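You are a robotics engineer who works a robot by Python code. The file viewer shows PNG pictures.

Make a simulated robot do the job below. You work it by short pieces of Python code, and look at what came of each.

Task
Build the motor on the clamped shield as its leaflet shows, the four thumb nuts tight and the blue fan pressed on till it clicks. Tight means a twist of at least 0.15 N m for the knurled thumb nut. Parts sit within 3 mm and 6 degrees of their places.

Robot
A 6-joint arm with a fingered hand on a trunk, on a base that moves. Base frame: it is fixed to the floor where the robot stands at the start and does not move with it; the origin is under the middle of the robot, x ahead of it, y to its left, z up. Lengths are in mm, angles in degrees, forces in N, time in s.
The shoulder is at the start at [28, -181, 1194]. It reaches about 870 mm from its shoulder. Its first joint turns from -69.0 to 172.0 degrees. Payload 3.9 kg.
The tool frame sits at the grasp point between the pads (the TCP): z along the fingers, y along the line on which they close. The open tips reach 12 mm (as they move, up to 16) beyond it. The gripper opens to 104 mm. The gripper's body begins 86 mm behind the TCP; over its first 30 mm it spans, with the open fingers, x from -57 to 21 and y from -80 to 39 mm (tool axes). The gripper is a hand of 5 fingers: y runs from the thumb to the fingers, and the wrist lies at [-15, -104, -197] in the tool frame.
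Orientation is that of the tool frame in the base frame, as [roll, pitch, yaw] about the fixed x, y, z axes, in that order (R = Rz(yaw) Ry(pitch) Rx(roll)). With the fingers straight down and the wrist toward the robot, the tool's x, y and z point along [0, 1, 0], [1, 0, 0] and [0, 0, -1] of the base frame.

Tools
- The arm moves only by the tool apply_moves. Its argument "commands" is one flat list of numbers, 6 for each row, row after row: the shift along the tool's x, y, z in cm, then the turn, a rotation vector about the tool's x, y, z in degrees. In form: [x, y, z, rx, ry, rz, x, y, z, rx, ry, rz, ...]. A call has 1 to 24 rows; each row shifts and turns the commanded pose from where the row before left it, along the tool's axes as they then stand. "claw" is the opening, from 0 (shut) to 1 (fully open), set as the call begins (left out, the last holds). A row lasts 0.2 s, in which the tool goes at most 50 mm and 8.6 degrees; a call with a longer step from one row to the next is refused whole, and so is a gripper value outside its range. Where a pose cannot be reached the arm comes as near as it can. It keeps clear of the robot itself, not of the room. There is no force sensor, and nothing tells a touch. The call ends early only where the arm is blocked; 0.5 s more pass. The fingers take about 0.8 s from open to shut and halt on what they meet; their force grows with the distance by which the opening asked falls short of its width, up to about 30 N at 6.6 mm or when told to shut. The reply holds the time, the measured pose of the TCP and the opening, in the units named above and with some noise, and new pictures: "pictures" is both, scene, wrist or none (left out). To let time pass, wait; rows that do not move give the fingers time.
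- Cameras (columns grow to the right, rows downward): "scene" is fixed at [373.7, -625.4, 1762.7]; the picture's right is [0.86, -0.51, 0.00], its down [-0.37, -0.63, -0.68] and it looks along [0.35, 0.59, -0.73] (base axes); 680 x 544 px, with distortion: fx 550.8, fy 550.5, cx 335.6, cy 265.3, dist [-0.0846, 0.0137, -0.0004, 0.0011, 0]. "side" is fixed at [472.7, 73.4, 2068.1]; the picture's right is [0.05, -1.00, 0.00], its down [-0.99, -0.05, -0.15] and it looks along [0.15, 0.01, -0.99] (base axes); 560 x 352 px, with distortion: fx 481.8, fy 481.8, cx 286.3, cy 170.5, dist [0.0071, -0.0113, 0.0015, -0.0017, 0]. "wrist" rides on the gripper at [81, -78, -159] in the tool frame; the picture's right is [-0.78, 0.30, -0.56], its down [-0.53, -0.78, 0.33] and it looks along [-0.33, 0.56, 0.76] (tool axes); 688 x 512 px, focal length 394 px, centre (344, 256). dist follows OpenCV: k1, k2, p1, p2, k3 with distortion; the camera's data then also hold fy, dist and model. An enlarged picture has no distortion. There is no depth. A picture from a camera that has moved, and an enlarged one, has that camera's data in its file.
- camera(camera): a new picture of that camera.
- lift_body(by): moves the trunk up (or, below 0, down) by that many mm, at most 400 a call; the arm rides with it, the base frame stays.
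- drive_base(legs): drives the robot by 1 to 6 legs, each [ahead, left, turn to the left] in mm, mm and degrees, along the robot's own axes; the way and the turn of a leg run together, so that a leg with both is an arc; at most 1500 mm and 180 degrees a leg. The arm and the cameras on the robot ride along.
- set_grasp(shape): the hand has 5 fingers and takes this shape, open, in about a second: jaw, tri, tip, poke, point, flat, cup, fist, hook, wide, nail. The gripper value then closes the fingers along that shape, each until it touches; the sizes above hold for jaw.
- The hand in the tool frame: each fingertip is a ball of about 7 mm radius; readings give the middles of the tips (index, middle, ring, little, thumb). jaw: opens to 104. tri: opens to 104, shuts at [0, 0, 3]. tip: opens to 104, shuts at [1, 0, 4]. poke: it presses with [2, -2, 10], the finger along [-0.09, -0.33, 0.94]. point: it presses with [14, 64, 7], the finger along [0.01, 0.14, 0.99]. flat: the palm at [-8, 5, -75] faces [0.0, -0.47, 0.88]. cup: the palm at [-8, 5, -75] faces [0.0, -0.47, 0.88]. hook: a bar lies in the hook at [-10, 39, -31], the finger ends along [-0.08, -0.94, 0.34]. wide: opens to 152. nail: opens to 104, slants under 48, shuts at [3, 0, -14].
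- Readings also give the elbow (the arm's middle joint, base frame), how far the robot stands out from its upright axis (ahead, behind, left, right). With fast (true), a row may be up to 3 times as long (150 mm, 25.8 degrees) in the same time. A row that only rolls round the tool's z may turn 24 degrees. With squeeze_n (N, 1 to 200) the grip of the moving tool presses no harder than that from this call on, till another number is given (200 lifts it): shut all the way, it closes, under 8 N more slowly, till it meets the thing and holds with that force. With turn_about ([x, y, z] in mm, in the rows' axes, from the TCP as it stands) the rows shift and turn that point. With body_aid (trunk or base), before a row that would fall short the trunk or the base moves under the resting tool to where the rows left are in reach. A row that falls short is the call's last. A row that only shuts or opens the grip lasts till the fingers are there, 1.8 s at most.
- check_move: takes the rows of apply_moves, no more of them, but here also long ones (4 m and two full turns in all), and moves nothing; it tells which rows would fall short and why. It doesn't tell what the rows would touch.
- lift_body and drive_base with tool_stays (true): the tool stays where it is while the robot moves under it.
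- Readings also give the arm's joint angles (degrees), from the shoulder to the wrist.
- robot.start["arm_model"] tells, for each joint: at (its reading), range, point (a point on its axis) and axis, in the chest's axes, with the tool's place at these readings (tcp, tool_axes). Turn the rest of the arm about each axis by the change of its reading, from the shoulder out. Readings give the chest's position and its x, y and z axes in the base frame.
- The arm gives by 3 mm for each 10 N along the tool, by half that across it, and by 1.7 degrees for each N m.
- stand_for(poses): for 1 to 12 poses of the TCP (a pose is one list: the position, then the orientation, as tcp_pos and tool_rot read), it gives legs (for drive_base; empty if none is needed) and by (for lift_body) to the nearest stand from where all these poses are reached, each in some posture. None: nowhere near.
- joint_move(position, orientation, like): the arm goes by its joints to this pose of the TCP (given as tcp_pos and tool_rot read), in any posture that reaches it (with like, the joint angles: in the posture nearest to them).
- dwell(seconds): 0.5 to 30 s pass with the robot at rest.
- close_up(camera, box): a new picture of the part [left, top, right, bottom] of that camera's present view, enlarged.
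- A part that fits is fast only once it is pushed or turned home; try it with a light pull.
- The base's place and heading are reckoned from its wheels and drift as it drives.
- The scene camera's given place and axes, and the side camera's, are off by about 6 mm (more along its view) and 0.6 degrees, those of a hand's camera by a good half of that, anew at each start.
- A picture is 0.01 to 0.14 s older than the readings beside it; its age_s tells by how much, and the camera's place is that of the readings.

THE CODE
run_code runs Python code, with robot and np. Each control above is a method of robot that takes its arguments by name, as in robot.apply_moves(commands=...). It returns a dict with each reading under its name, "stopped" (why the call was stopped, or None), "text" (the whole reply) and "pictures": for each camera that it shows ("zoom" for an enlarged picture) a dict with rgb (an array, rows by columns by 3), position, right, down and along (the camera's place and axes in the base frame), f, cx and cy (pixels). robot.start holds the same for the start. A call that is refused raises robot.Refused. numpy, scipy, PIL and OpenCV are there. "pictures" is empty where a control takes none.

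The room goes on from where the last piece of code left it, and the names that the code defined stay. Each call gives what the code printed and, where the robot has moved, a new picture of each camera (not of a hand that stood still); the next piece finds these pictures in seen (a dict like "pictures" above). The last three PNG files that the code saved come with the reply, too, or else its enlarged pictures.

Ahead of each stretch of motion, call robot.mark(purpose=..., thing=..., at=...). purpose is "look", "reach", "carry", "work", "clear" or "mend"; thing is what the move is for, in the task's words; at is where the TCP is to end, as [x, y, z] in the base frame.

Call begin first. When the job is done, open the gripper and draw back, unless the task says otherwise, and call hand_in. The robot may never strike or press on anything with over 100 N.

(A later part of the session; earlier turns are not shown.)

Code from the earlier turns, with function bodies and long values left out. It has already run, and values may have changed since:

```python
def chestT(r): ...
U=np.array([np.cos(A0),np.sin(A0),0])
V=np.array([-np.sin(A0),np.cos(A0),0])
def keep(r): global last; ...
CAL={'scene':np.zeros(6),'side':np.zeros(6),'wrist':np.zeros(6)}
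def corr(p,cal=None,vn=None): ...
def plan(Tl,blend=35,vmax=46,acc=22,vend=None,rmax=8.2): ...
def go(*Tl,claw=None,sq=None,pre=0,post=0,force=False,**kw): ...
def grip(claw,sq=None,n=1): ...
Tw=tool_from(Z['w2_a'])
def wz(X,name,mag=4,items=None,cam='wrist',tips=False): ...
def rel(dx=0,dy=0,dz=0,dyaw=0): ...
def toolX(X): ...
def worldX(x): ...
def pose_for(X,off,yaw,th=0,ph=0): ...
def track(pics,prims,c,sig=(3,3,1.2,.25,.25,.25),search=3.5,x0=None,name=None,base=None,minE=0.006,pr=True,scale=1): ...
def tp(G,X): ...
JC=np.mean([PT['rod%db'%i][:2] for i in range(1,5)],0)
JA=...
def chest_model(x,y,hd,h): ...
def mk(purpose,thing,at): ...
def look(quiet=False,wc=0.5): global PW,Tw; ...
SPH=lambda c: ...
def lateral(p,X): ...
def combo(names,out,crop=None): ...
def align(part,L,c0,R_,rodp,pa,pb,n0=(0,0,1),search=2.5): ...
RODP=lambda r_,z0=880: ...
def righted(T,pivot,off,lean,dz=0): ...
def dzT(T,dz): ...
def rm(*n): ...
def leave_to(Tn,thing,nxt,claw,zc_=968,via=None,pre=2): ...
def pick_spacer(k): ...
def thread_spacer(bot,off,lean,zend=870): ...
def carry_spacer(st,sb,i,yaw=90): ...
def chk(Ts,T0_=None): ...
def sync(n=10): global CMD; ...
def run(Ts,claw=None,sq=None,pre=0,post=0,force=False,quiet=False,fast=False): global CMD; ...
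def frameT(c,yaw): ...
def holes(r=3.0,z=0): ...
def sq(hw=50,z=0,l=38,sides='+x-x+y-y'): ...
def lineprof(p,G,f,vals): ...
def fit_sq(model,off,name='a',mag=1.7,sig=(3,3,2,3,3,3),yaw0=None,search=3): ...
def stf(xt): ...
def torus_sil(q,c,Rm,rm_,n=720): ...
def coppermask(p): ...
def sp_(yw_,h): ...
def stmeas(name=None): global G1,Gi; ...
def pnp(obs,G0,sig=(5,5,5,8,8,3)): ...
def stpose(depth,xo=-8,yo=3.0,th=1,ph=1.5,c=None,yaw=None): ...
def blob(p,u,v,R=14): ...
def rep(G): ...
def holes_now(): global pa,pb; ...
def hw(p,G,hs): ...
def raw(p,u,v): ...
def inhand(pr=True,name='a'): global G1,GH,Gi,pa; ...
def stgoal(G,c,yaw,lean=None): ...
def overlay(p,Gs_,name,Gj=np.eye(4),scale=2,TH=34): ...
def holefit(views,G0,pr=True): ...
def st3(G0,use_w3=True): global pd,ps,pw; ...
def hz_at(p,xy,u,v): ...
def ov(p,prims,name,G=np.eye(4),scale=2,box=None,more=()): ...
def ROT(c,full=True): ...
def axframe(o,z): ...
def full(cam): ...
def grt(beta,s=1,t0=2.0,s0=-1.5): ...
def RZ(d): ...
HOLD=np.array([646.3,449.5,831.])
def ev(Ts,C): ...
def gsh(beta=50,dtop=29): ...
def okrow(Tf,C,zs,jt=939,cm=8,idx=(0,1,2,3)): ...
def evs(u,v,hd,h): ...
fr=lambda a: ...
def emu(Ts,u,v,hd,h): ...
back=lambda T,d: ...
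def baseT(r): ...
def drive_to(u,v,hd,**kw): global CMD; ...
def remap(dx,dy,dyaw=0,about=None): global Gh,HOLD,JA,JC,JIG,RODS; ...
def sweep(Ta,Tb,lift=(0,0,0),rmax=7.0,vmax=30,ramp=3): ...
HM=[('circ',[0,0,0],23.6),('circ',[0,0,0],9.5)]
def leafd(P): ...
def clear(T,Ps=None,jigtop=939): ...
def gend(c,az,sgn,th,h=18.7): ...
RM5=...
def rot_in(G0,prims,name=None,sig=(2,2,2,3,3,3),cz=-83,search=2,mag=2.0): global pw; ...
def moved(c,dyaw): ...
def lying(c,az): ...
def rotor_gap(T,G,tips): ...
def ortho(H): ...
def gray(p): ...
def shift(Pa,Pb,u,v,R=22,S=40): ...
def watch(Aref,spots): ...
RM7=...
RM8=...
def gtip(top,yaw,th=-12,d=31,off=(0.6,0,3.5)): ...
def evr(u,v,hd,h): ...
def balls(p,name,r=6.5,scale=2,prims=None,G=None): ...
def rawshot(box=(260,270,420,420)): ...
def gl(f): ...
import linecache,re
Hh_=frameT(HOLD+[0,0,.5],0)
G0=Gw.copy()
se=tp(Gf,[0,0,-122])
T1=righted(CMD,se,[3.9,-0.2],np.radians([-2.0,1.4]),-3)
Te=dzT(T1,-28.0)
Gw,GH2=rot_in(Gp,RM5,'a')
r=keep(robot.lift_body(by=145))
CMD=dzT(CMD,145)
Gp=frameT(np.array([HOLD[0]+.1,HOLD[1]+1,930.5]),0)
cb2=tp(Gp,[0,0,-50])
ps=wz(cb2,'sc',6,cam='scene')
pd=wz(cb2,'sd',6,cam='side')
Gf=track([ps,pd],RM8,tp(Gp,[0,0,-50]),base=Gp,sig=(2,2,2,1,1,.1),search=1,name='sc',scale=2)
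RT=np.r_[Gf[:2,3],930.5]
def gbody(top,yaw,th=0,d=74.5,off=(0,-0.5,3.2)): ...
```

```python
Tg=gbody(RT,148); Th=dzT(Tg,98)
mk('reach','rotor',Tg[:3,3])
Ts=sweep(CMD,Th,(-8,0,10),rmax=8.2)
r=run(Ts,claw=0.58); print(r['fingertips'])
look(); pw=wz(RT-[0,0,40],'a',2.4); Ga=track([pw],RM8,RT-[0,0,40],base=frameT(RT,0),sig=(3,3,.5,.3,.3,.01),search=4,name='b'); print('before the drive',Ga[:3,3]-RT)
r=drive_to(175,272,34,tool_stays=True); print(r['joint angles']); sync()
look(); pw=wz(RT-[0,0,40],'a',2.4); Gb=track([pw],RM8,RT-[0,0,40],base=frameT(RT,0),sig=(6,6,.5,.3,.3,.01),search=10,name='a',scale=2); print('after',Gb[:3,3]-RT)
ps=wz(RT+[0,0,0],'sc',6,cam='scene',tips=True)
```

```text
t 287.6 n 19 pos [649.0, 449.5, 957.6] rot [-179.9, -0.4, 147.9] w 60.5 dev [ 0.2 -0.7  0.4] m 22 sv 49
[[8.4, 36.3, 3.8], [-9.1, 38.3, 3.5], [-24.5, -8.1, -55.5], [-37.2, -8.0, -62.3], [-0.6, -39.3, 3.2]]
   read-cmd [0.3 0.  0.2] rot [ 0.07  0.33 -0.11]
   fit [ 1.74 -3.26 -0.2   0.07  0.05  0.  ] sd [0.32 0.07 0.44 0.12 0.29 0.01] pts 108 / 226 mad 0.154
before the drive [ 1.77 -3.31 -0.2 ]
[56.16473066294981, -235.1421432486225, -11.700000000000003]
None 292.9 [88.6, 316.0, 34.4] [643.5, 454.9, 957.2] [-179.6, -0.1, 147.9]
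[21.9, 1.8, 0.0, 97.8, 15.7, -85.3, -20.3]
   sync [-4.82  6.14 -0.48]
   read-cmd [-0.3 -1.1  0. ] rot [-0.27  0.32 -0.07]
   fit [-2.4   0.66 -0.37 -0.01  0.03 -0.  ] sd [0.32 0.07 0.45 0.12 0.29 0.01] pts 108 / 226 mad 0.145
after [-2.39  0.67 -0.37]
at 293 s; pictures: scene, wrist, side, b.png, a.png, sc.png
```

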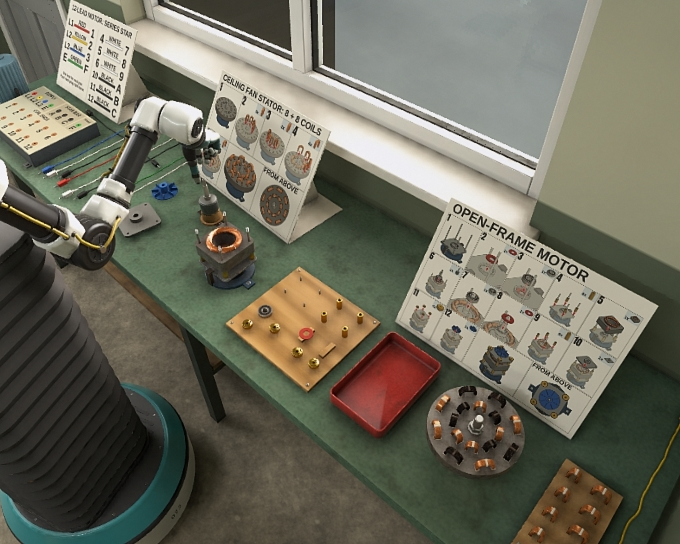

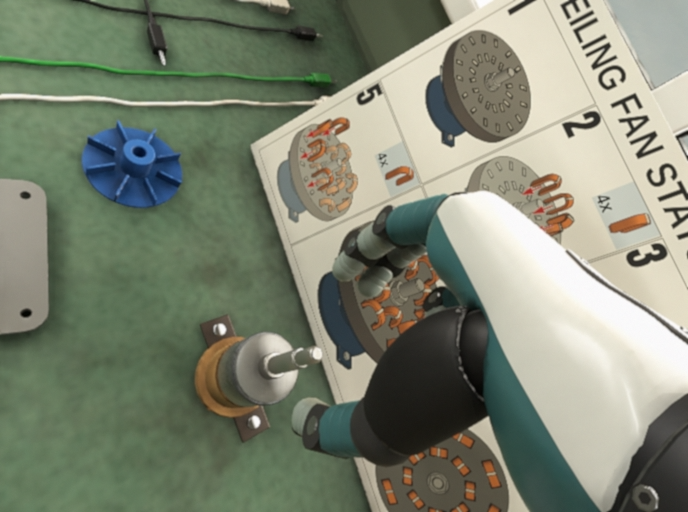

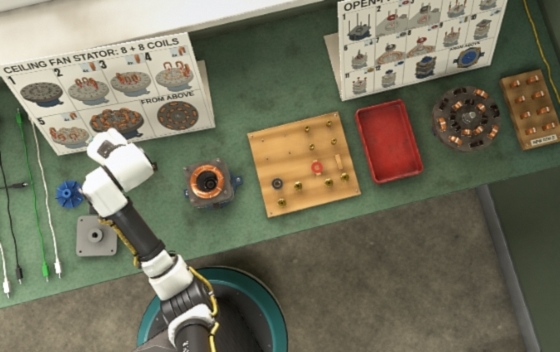

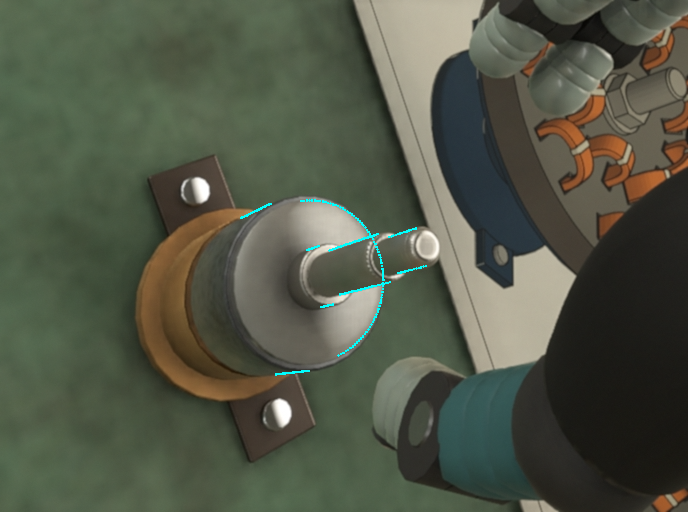

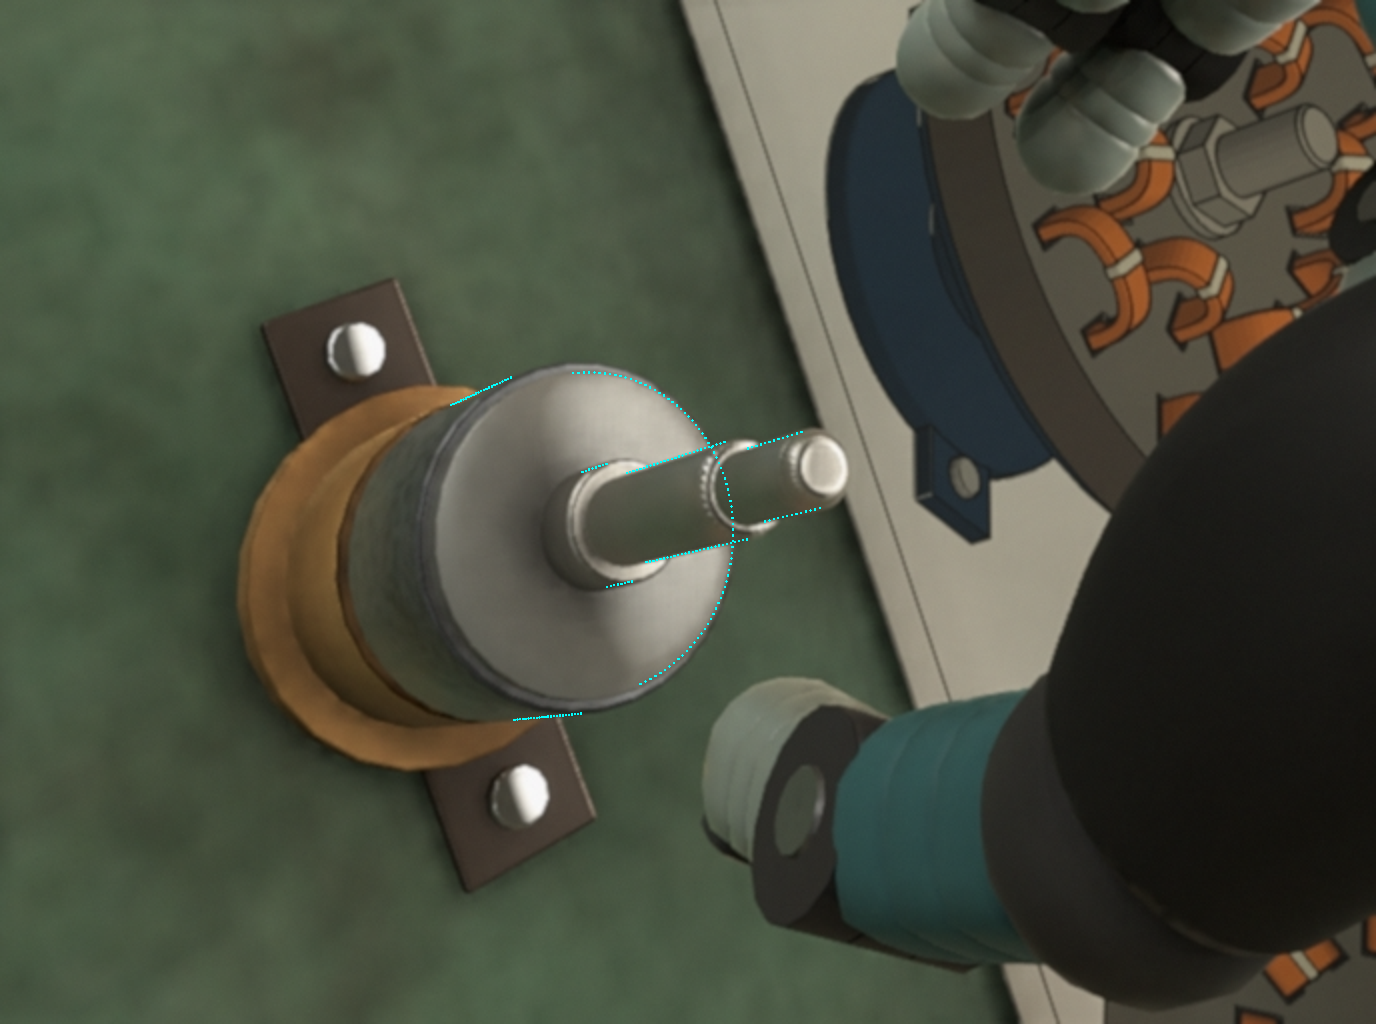

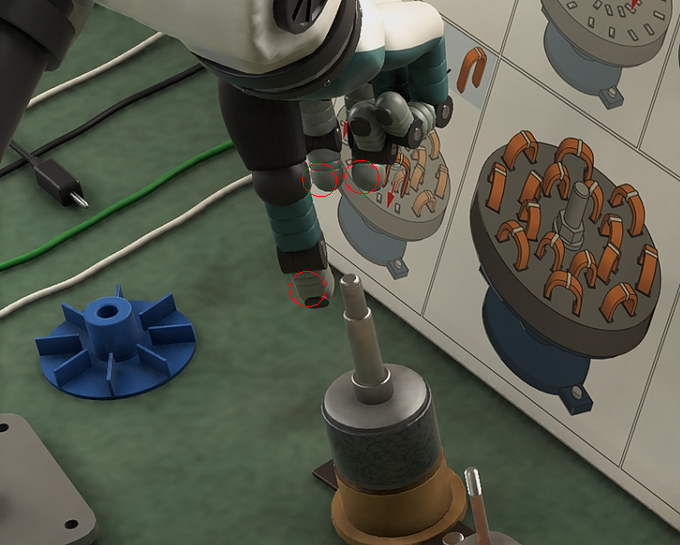

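```python
Rw=Gb[:3,3].copy(); Rw[2]=930.5
M_=remap(-3.2,2.5); RT=tp(M_,RT)
Tg=gbody(Rw,148); Tg[:3,3]+=(CMD[:3,3]-Tw[:3,3])*[1,1,0]
r=go(dzT(Tg,70),Tg,blend=10,vmax=22,acc=10,vend=5); print(r['fingertips'])
look(); pw=wz(Rw-[0,0,60],'a',2.4,tips=True); Gb=track([pw],[RM8[1],RM8[2],RM8[3],RM8[4]],Rw-[0,0,60],base=frameT(Rw,0),sig=(2,2,.7,.3,.3,.01),search=2,name='a',scale=2)
print('axis at cap in tool',toolX(tp(Gb,[0,0,-63.5])),'top',toolX(Gb[:3,3]))
ps=wz(RT-[0,0,40],'sc',6,cam='scene'); ov(ps,RM8,'sc',frameT(RT,0),scale=3,box=(180,80,500,420))
```

```text
t 294.9 n 8 pos [646.0, 450.3, 858.6] rot [-179.6, -0.2, 147.9] w 60.5 dev [-0.5 -1.1 -0.6] m 26 sv 99
[[8.4, 36.3, 3.8], [-9.1, 38.3, 3.5], [-24.5, -8.1, -55.5], [-37.2, -8.0, -62.3], [-0.6, -39.3, 3.2]]
   read-cmd [-1.  -1.1 -0.3] rot [-0.19  0.39 -0.03]
   fit [ 0.58  1.1  -0.19 -0.14  0.01  0.  ] sd [0.32 0.07 0.34 0.11 0.29 0.01] pts 108 / 200 mad 0.084
axis at cap in tool [-0.19  0.87 -7.77] top [  0.14   0.61 -71.27]
at 295 s; pictures: scene, wrist, side, a.png, sc.png
```

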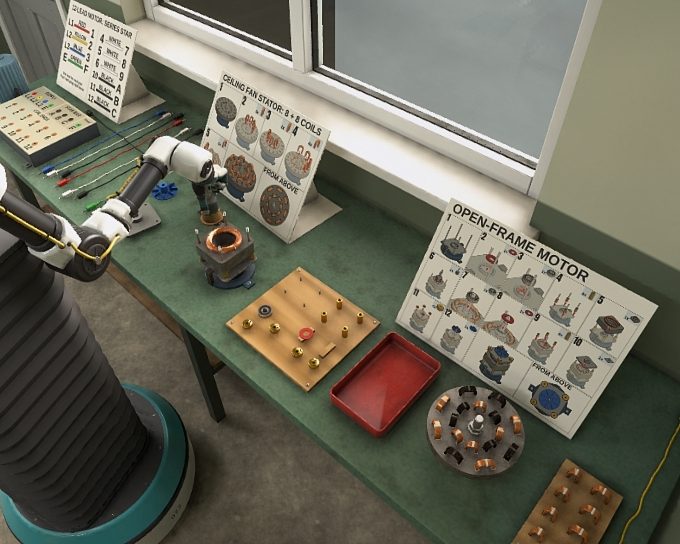

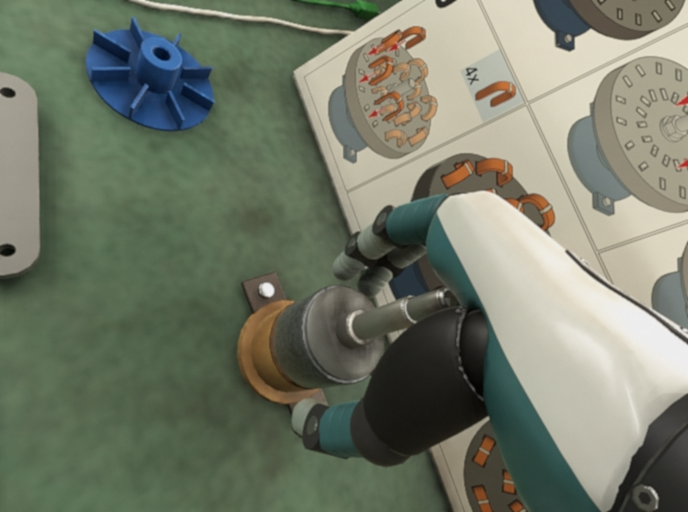

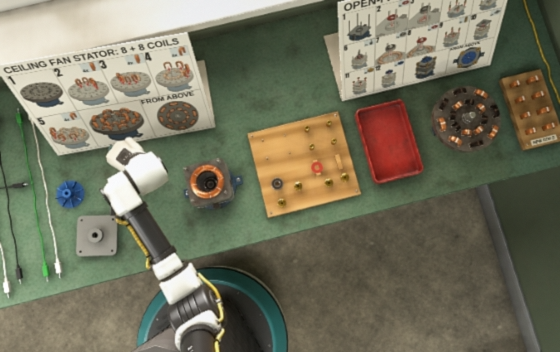

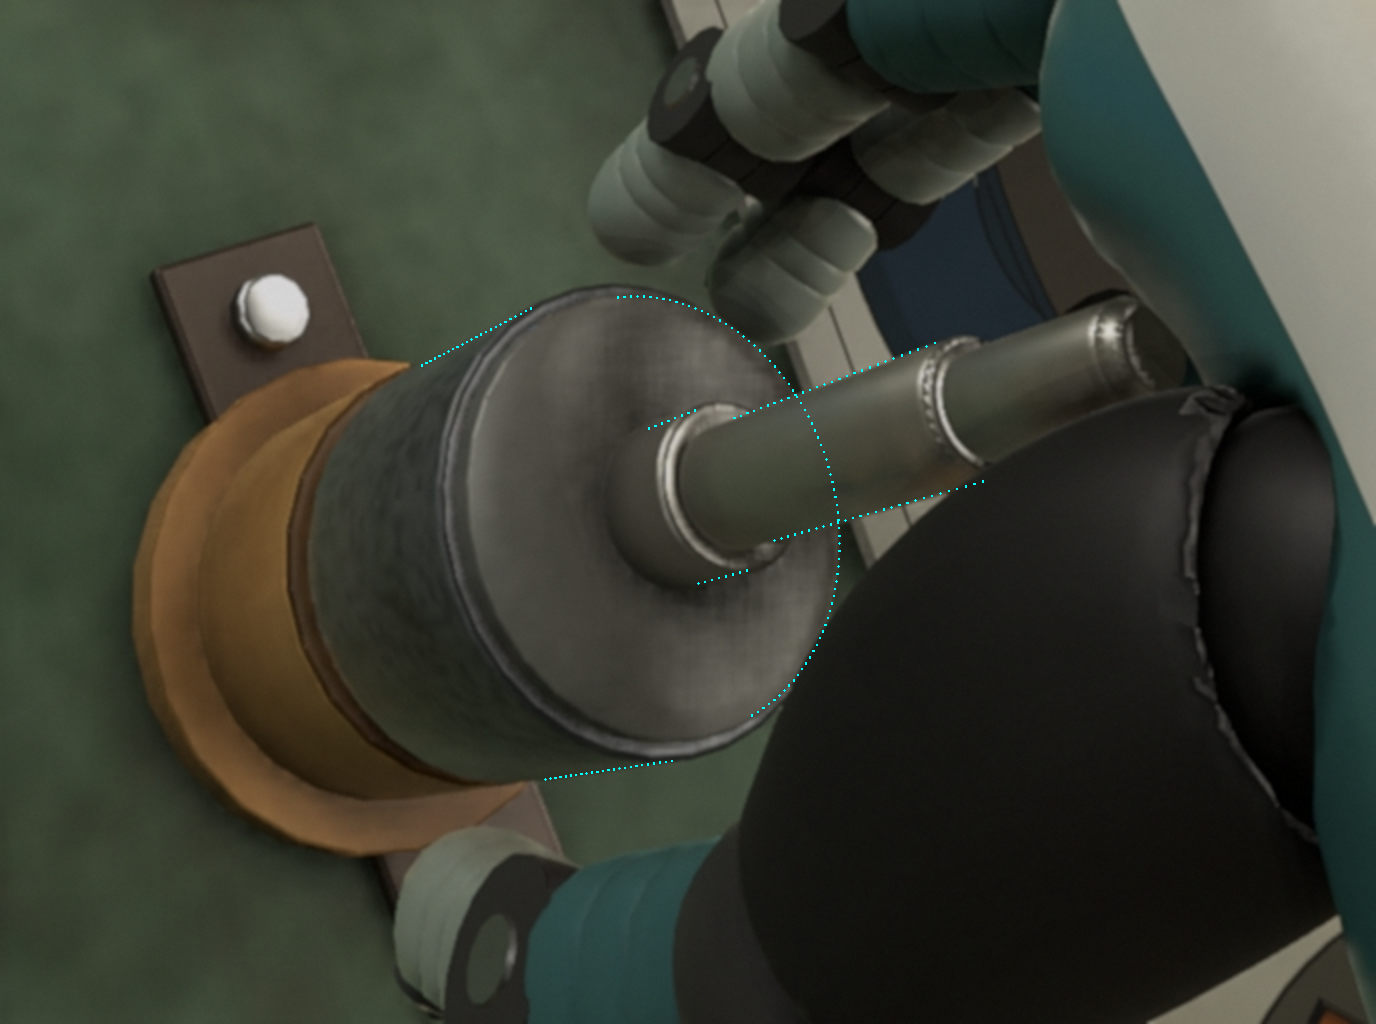

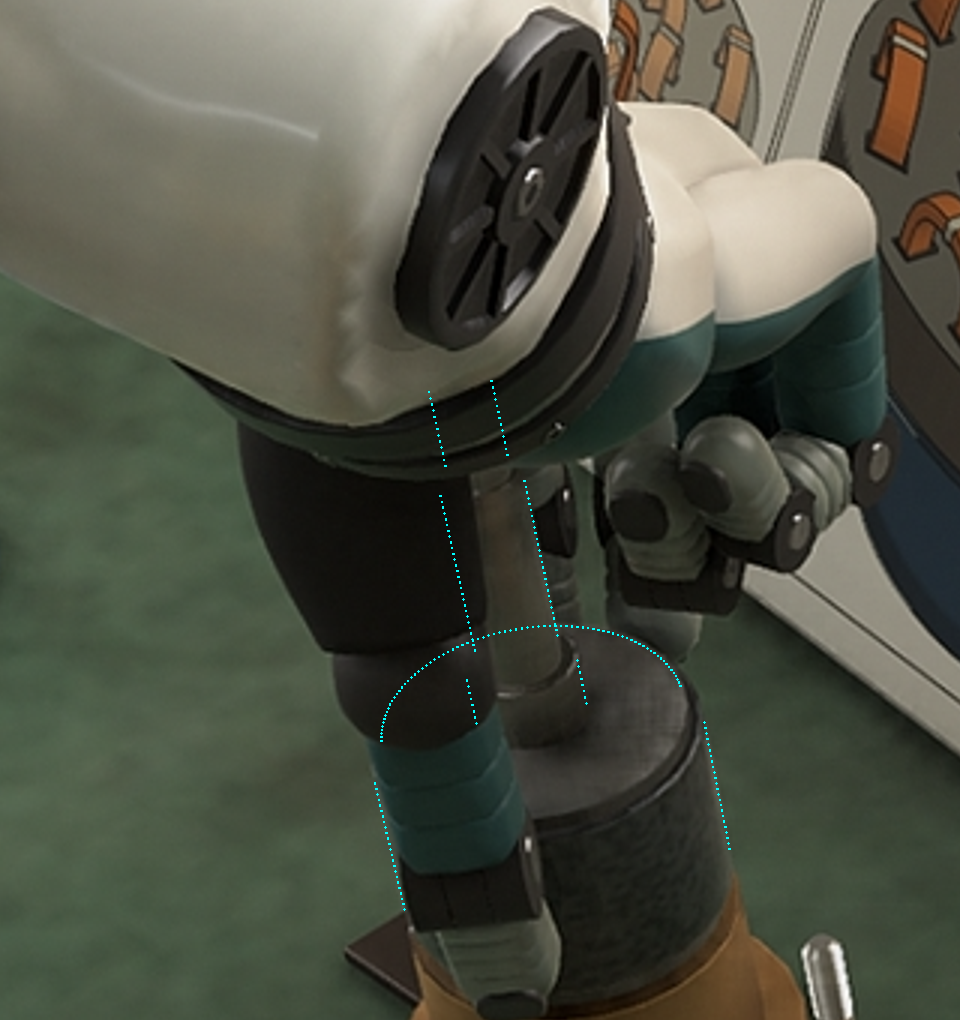

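```python
RMV=[RM8[1],RM8[2],RM8[3],RM8[4],('arc',[0,0,-53.6+1.5],7.7,'n'),('arc',[0,0,-63.5],21.6,'n')]
r=grip(0,200)
look(True); pw=wz(worldX([0,0,-15]),'a',2.6); G1_=track([pw],RMV,Rw-[0,0,60],base=frameT(Rw,0),sig=(2,2,1,2,2,.01),search=2); print('gripped: cap',toolX(tp(G1_,[0,0,-63.5])),'lean',np.degrees(G1_[:2,2]))
GHv=np.linalg.inv(Tw)@G1_
mk('carry','rotor',[JC[0],JC[1],916])
r=go(rel(0,0,12),vmax=8,acc=4); print(r['fingertips'])
look(); pw=wz(worldX([0,0,-15]),'a',2.6); G2_=track([pw],RMV,worldX([0,0,-10]),base=Tw@GHv,sig=(2,2,2,2,2,.01),search=2,name='a',scale=2); print('lifted: cap',toolX(tp(G2_,[0,0,-63.5])),'lean',np.degrees(G2_[:2,2]))
ps=wz(RT-[0,0,50],'sc',6,cam='scene')
```

```text
t 296.4 n 1 pos [646.3, 450.2, 858.7] rot [-179.6, -0.1, 147.9] w 36.4 dev [-0.2 -1.2 -0.5] m 26 sv 101
   tips [[9.7, 26.6, 4.5], [-7.8, 26.4, 4.6], [0.3, -26.5, 3.8]]
   fit [-1.99  0.54  1.43 -0.86  2.5   0.  ] sd [0.24 0.06 0.35 0.14 0.3  0.01] pts 167 / 308 mad 0.125
gripped: cap [ 1.95 -1.12 -9.31] lean [2.5  0.86]
t 297.6 n 3 pos [645.0, 451.2, 871.3] rot [-179.6, -0.1, 147.9] w 35.1 dev [-1.5 -0.2  0.1] m 26 sv 101
[[9.7, 26.6, 4.5], [-7.8, 26.4, 4.6], [-24.6, -5.1, -65.2], [-36.3, -5.6, -70.8], [0.3, -26.5, 3.8]]
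   read-cmd [-1.2 -0.5 -0.4] rot [-0.27  0.32 -0.07]
   fit [-0.46 -0.19 -0.07  0.13 -0.81  0.  ] sd [0.24 0.06 0.34 0.13 0.3  0.01] pts 163 / 308 mad 0.13
lifted: cap [ 2.23 -1.51 -9.21] lean [1.69 0.78]
at 298 s; pictures: scene, wrist, side, a.png, sc.png
```

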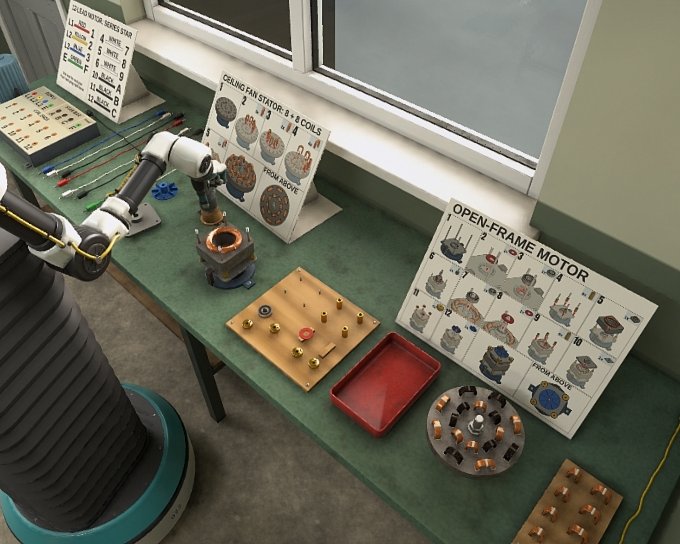

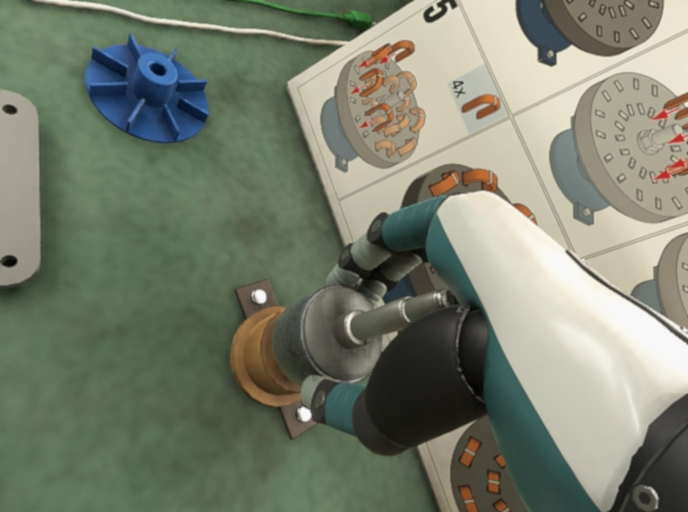

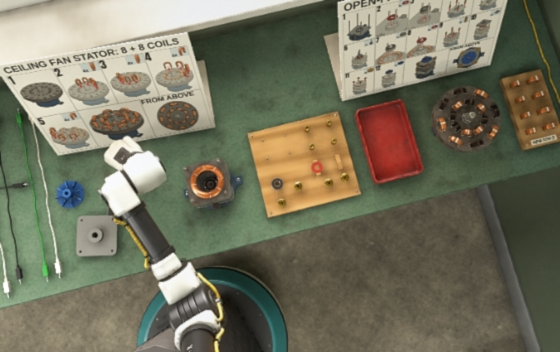

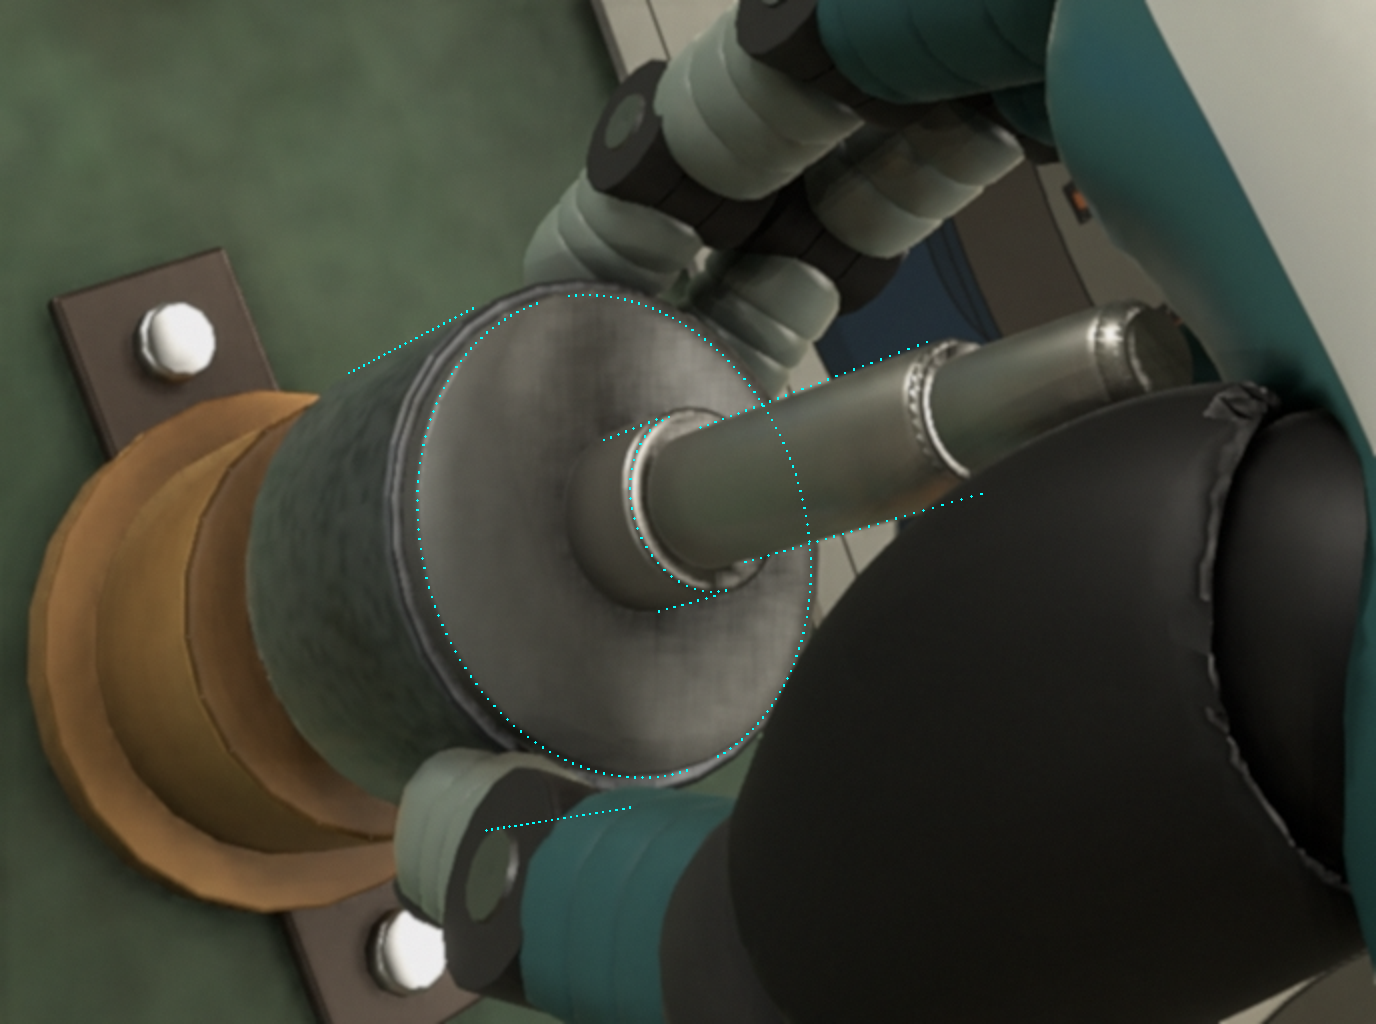

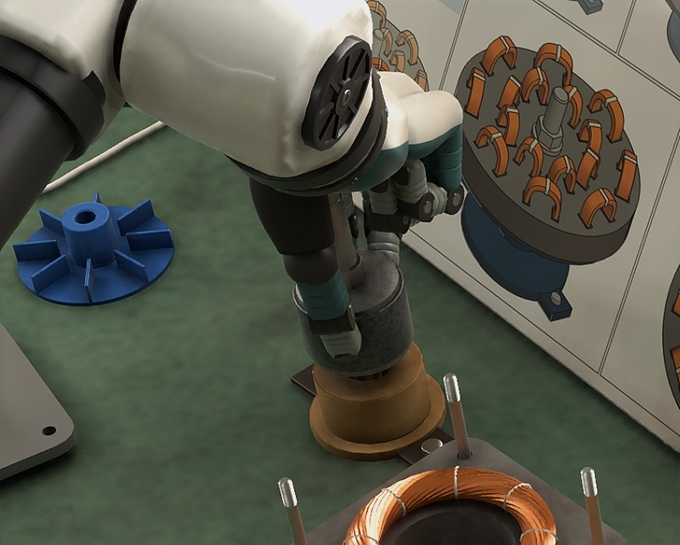

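```python
CAPT=np.array([0.3,-0.3,-7.8])
def gcap(xy,zcap,yaw): return pose_for([xy[0],xy[1],zcap],CAPT,yaw,0,0)
ju=np.array([np.cos(np.radians(JA)),np.sin(np.radians(JA))]); jv=np.array([-ju[1],ju[0]])
Wp=[CMD,dzT(CMD,45),gcap(JC+68*ju+140*jv,992,138),gcap(JC+8*ju+62*jv,994,116),gcap(JC,992,JA+90),gcap(JC,952,JA+90)]
Ts=plan(Wp,blend=[25,45,30,22],vmax=24,acc=8,vend=6,rmax=6)
Q,m,sv,c=ev(Ts,chestT(last)); print(len(Ts),m.min().round(),sv.min().round(),Q[:,1].round(),c.min(0).round())
for T_ in Ts:
    se=tp(T_,CAPT+[0,0,58.5]); bb=tp(T_,CAPT+[0,0,36]); dr=min(np.linalg.norm(se[:2]-r_) for r_ in RODS); d=se[:2]-JC
    print((np.array([d@ju,d@jv])).round(0),'end z',se[2].round(0),'body z',bb[2].round(0),'rod',dr.round(0),'hold',np.linalg.norm(se[:2]-HOLD[:2]).round(0))
print(chk([Ts[i] for i in np.linspace(0,len(Ts)-1,min(24,len(Ts))).astype(int)])['text'].split('\n')[0])
```

```text
17 17.0 53.0 [ 3.  3.  3.  4.  5.  6.  7.  9. 11. 13. 16. 21. 27. 30. 29. 28. 27.] [ 87.  17.  71. 137.  59.]
[ 91. 180.] end z 826.0 body z 848.0 rod 149.0 hold 1.0
[ 91. 180.] end z 838.0 body z 861.0 rod 149.0 hold 1.0
[ 90. 178.] end z 858.0 body z 881.0 rod 147.0 hold 1.0
[ 86. 171.] end z 879.0 body z 902.0 rod 139.0 hold 9.0
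[ 80. 161.] end z 898.0 body z 921.0 rod 127.0 hold 21.0
[ 73. 148.] end z 915.0 body z 937.0 rod 113.0 hold 35.0
[ 62. 133.] end z 927.0 body z 950.0 rod 96.0 hold 54.0
[ 49. 116.] end z 933.0 body z 956.0 rod 76.0 hold 75.0
[36. 98.] end z 935.0 body z 957.0 rod 58.0 hold 98.0
[22. 80.] end z 935.0 body z 958.0 rod 44.0 hold 120.0
[12. 61.] end z 935.0 body z 958.0 rod 35.0 hold 142.0
[ 5. 39.] end z 935.0 body z 957.0 rod 35.0 hold 164.0
[ 2. 17.] end z 934.0 body z 956.0 rod 44.0 hold 184.0
[0. 2.] end z 922.0 body z 944.0 rod 55.0 hold 199.0
[0. 0.] end z 907.0 body z 929.0 rod 57.0 hold 200.0
[0. 0.] end z 897.0 body z 920.0 rod 57.0 hold 200.0
[0. 0.] end z 894.0 body z 916.0 rod 57.0 hold 200.0
every row is in reach
at 298 s; pictures: scene, wrist, side
```

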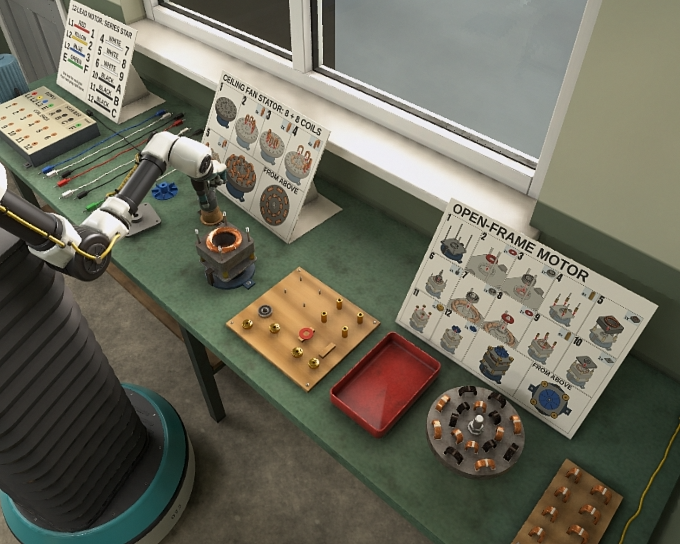

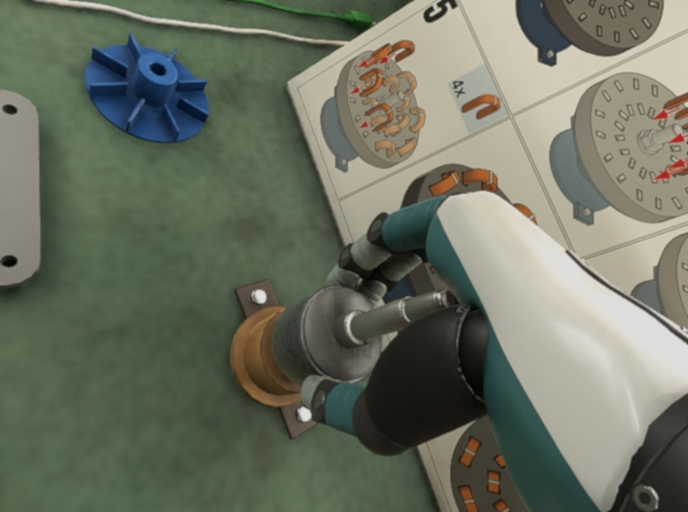

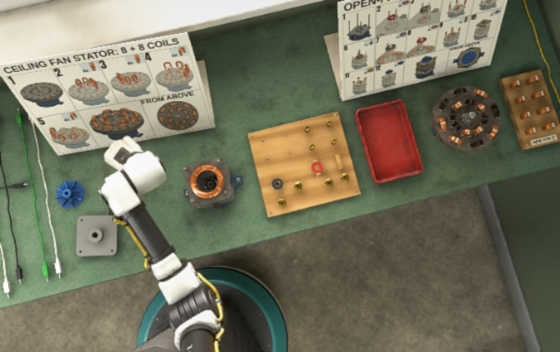

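```python
Ts=plan(Wp,blend=[25,45,30,22],vmax=20,acc=7,vend=5,rmax=5)
r=run(Ts); print(r['fingertips'])
look(); pw=wz(worldX([0,0,15]),'a',1.7)
G3_=track([pw],RMV,worldX([0,0,-10]),base=Tw@GHv,sig=(2,2,2,2,2,.01),search=2); print('cap',toolX(tp(G3_,[0,0,-63.5])),'lean',np.degrees(G3_[:2,2]))
WND=[('circ',[*JC,901.5],26.7),('circ',[*JC,901.5],39.7)]
RODS_=[('cyl',r_,2.35,900,926) for r_ in RODS]
ov(pw,RMV,'a',G3_,more=[(WND+RODS_,np.eye(4),'yellow')])
ps=wz([*JC,925],'sc',6,cam='scene'); ov(ps,RMV,'sc',G3_,scale=3,box=(140,100,540,460),more=[(WND+RODS_,np.eye(4),'yellow')])
pd=wz([*JC,925],'sd',6,cam='side')
```

```text
t 302.3 n 19 pos [609.7, 252.2, 944.2] rot [-179.8, 0.1, 106.6] w 34.7 dev [-0.1 -0.7  0. ] m 17 sv 52
[[9.7, 26.6, 4.5], [-7.8, 26.3, 4.2], [-25.1, -3.6, -64.8], [-36.5, -5.2, -71.2], [0.7, -27.5, 3.2]]
   read-cmd [-0.4 -0.8 -0.6] rot [-0.19  0.16  0.05]
   fit [-0.79  0.91  0.61 -1.27 -2.48  0.  ] sd [0.29 0.15 0.44 0.24 0.42 0.01] pts 148 / 308 mad 0.139
cap [ 3.02 -1.59 -9.82] lean [-0.26  0.51]
at 302 s; pictures: scene, wrist, side, a.png, sc.png, sd.png
```

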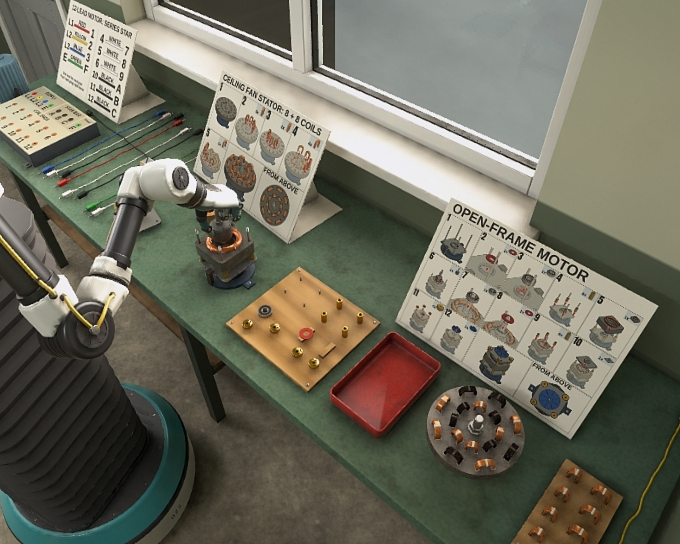

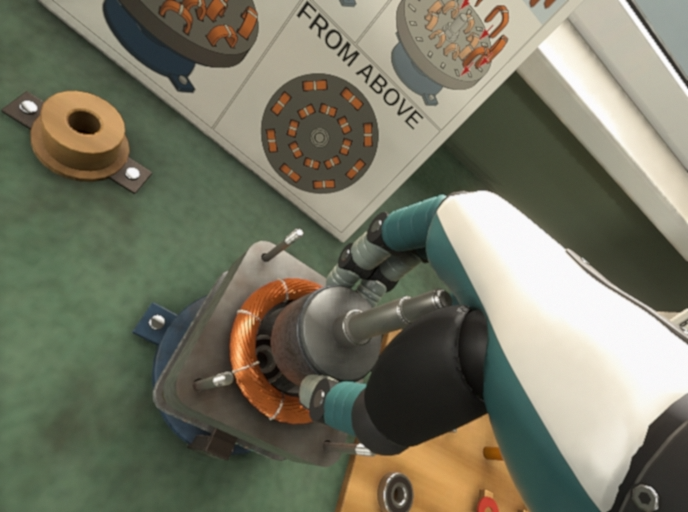

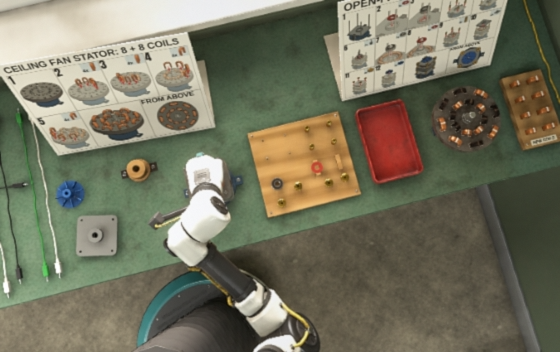

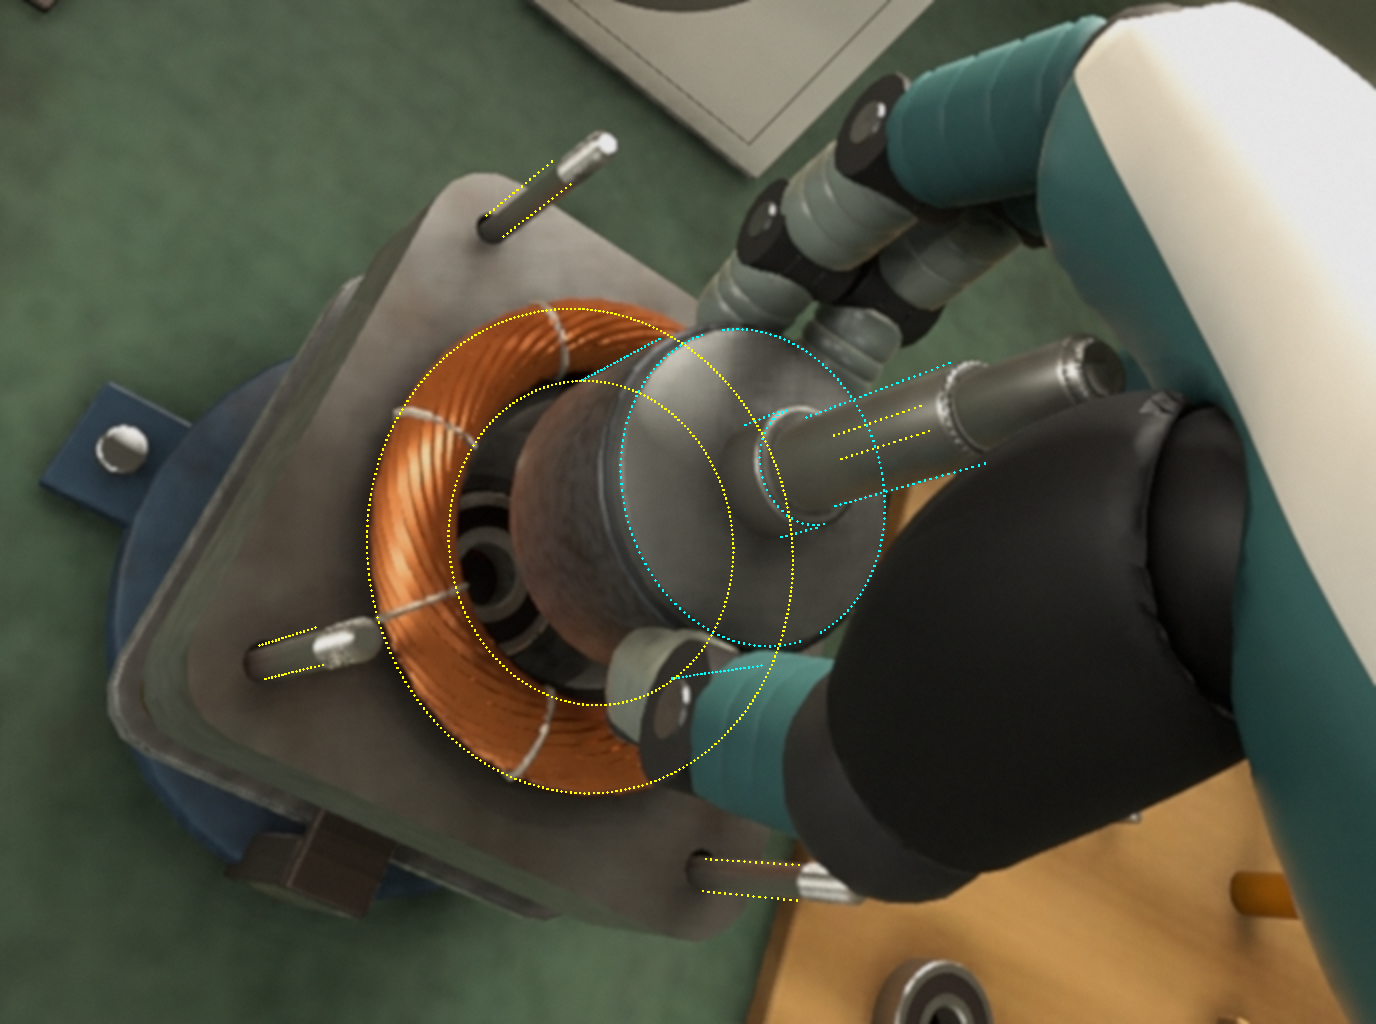

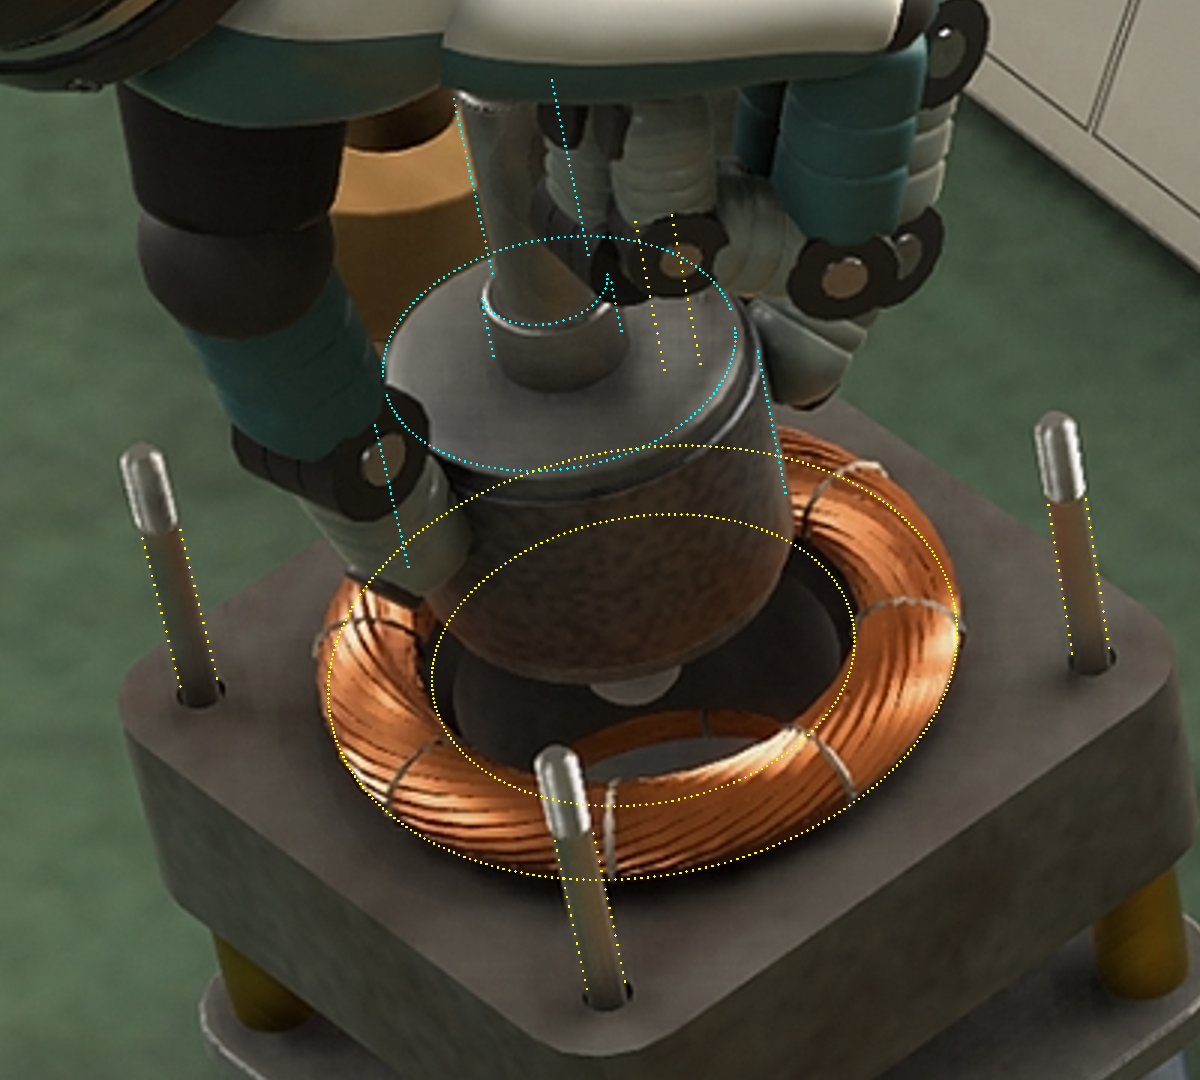

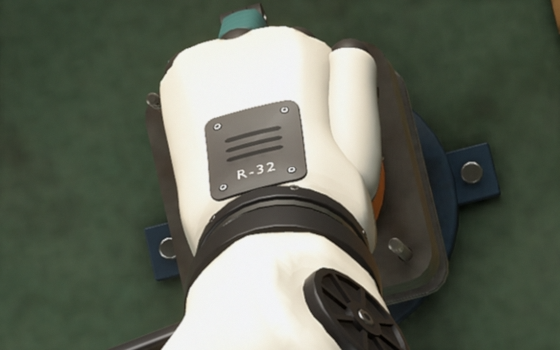

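```python
def rebased(p,G):
    """the picture with its camera moved so that what was fitted at G sits at its mapped place"""
    q=corr(p,None,{}); Gi=np.linalg.inv(G); o=dict(p); o.pop('_R',None)
    o.update(position=tp(Gi,q['position']),right=Gi[:3,:3]@q['right'],down=Gi[:3,:3]@q['down'],along=Gi[:3,:3]@q['along'],cam='none'); return o
CAL['none']=np.zeros(6)
_corr0=corr
def corr(p,cal=None,vn=None):
    if p['cam']=='none':
        q=dict(p); q.update({k:np.array(p[k],float) for k in ('position','right','down','along')}); return q
    return _corr0(p,cal,vn)
def rodset(ix,z0=901): return sum([RODP(RODS[i],z0) for i in ix],[])
look(True); pw=wz(worldX([12,0,25]),'a',1.9); ps=wz([*JC,925],'sc',6,cam='scene')
print([ (np.round([(r_-JC)@ju,(r_-JC)@jv])) for r_ in RODS])
Gjw=track([pw],rodset([0,2,3]),[*JC,920],sig=(2,2,1.5,.2,.2,.3),search=2)
Gjs=track([ps],rodset([1,2,3]),[*JC,920],sig=(2,2,1,.1,.1,.1),search=2)
qw,qs_=rebased(pw,Gjw),rebased(ps,Gjs)
G0=frameT([*JC,952+63.5],0)
RW=[('cyl',[0,0],5.9,-49,-30,1.0),('cyl',[0,0],7.9,-62,-54,1.0),('arc',[0,0,-63.5],21.6,'f'),('arc',[0,0,-63.5],21.6,'n'),('cyl',[0,0],23.75,-92,-72,1.0),('cyl',[0,0],4.35,-15,-4,1.0)]
Gf=track([qw,qs_],RW,[*JC,935],base=G0,sig=(3,3,3,2,2,.01),search=2)
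for z_ in (0,-63.5,-99.5,-122): print(z_,(tp(Gf,[0,0,z_])-[*JC,0]).round(1))
print('lean',np.degrees(Gf[:2,2]))
EX=[('circ',[0,0,-122],5.5),('arc',[0,0,-96],23.75,'n')]
ov(qw,RW+EX,'a',Gf,more=[(rodset([0,1,2,3]),np.eye(4),'yellow')]); ov(qs_,RW+EX,'sc',Gf,scale=3,box=(140,100,540,460),more=[(rodset([0,1,2,3]),np.eye(4),'yellow')])
```

```text
[array([40., 40.]), array([ 40., -40.]), array([-40., -40.]), array([-40.,  40.])]
   fit [ 0.95 -1.01 -0.    0.07 -0.01  0.17] sd [0.11 0.08 1.5  0.17 0.18 0.06] pts 124 / 210 mad 0.15
   fit [-0.2   0.01 -0.   -0.   -0.01 -0.  ] sd [0.3  1.06 1.   0.1  0.1  0.08] pts 92 / 210 mad 0.221
   fit [-1.75  2.2   0.2   0.12  0.22  0.  ] sd [0.12 0.08 0.1  0.16 0.24 0.01] pts 192 / 552 mad 0.185
0 [  -1.4    2.  1015.7]
-63.5 [ -1.7   2.2 952.2]
-99.5 [ -1.8   2.2 916.2]
-122 [ -1.9   2.3 893.7]
lean [ 0.22 -0.12]
at 302 s; pictures: a.png, sc.png
```

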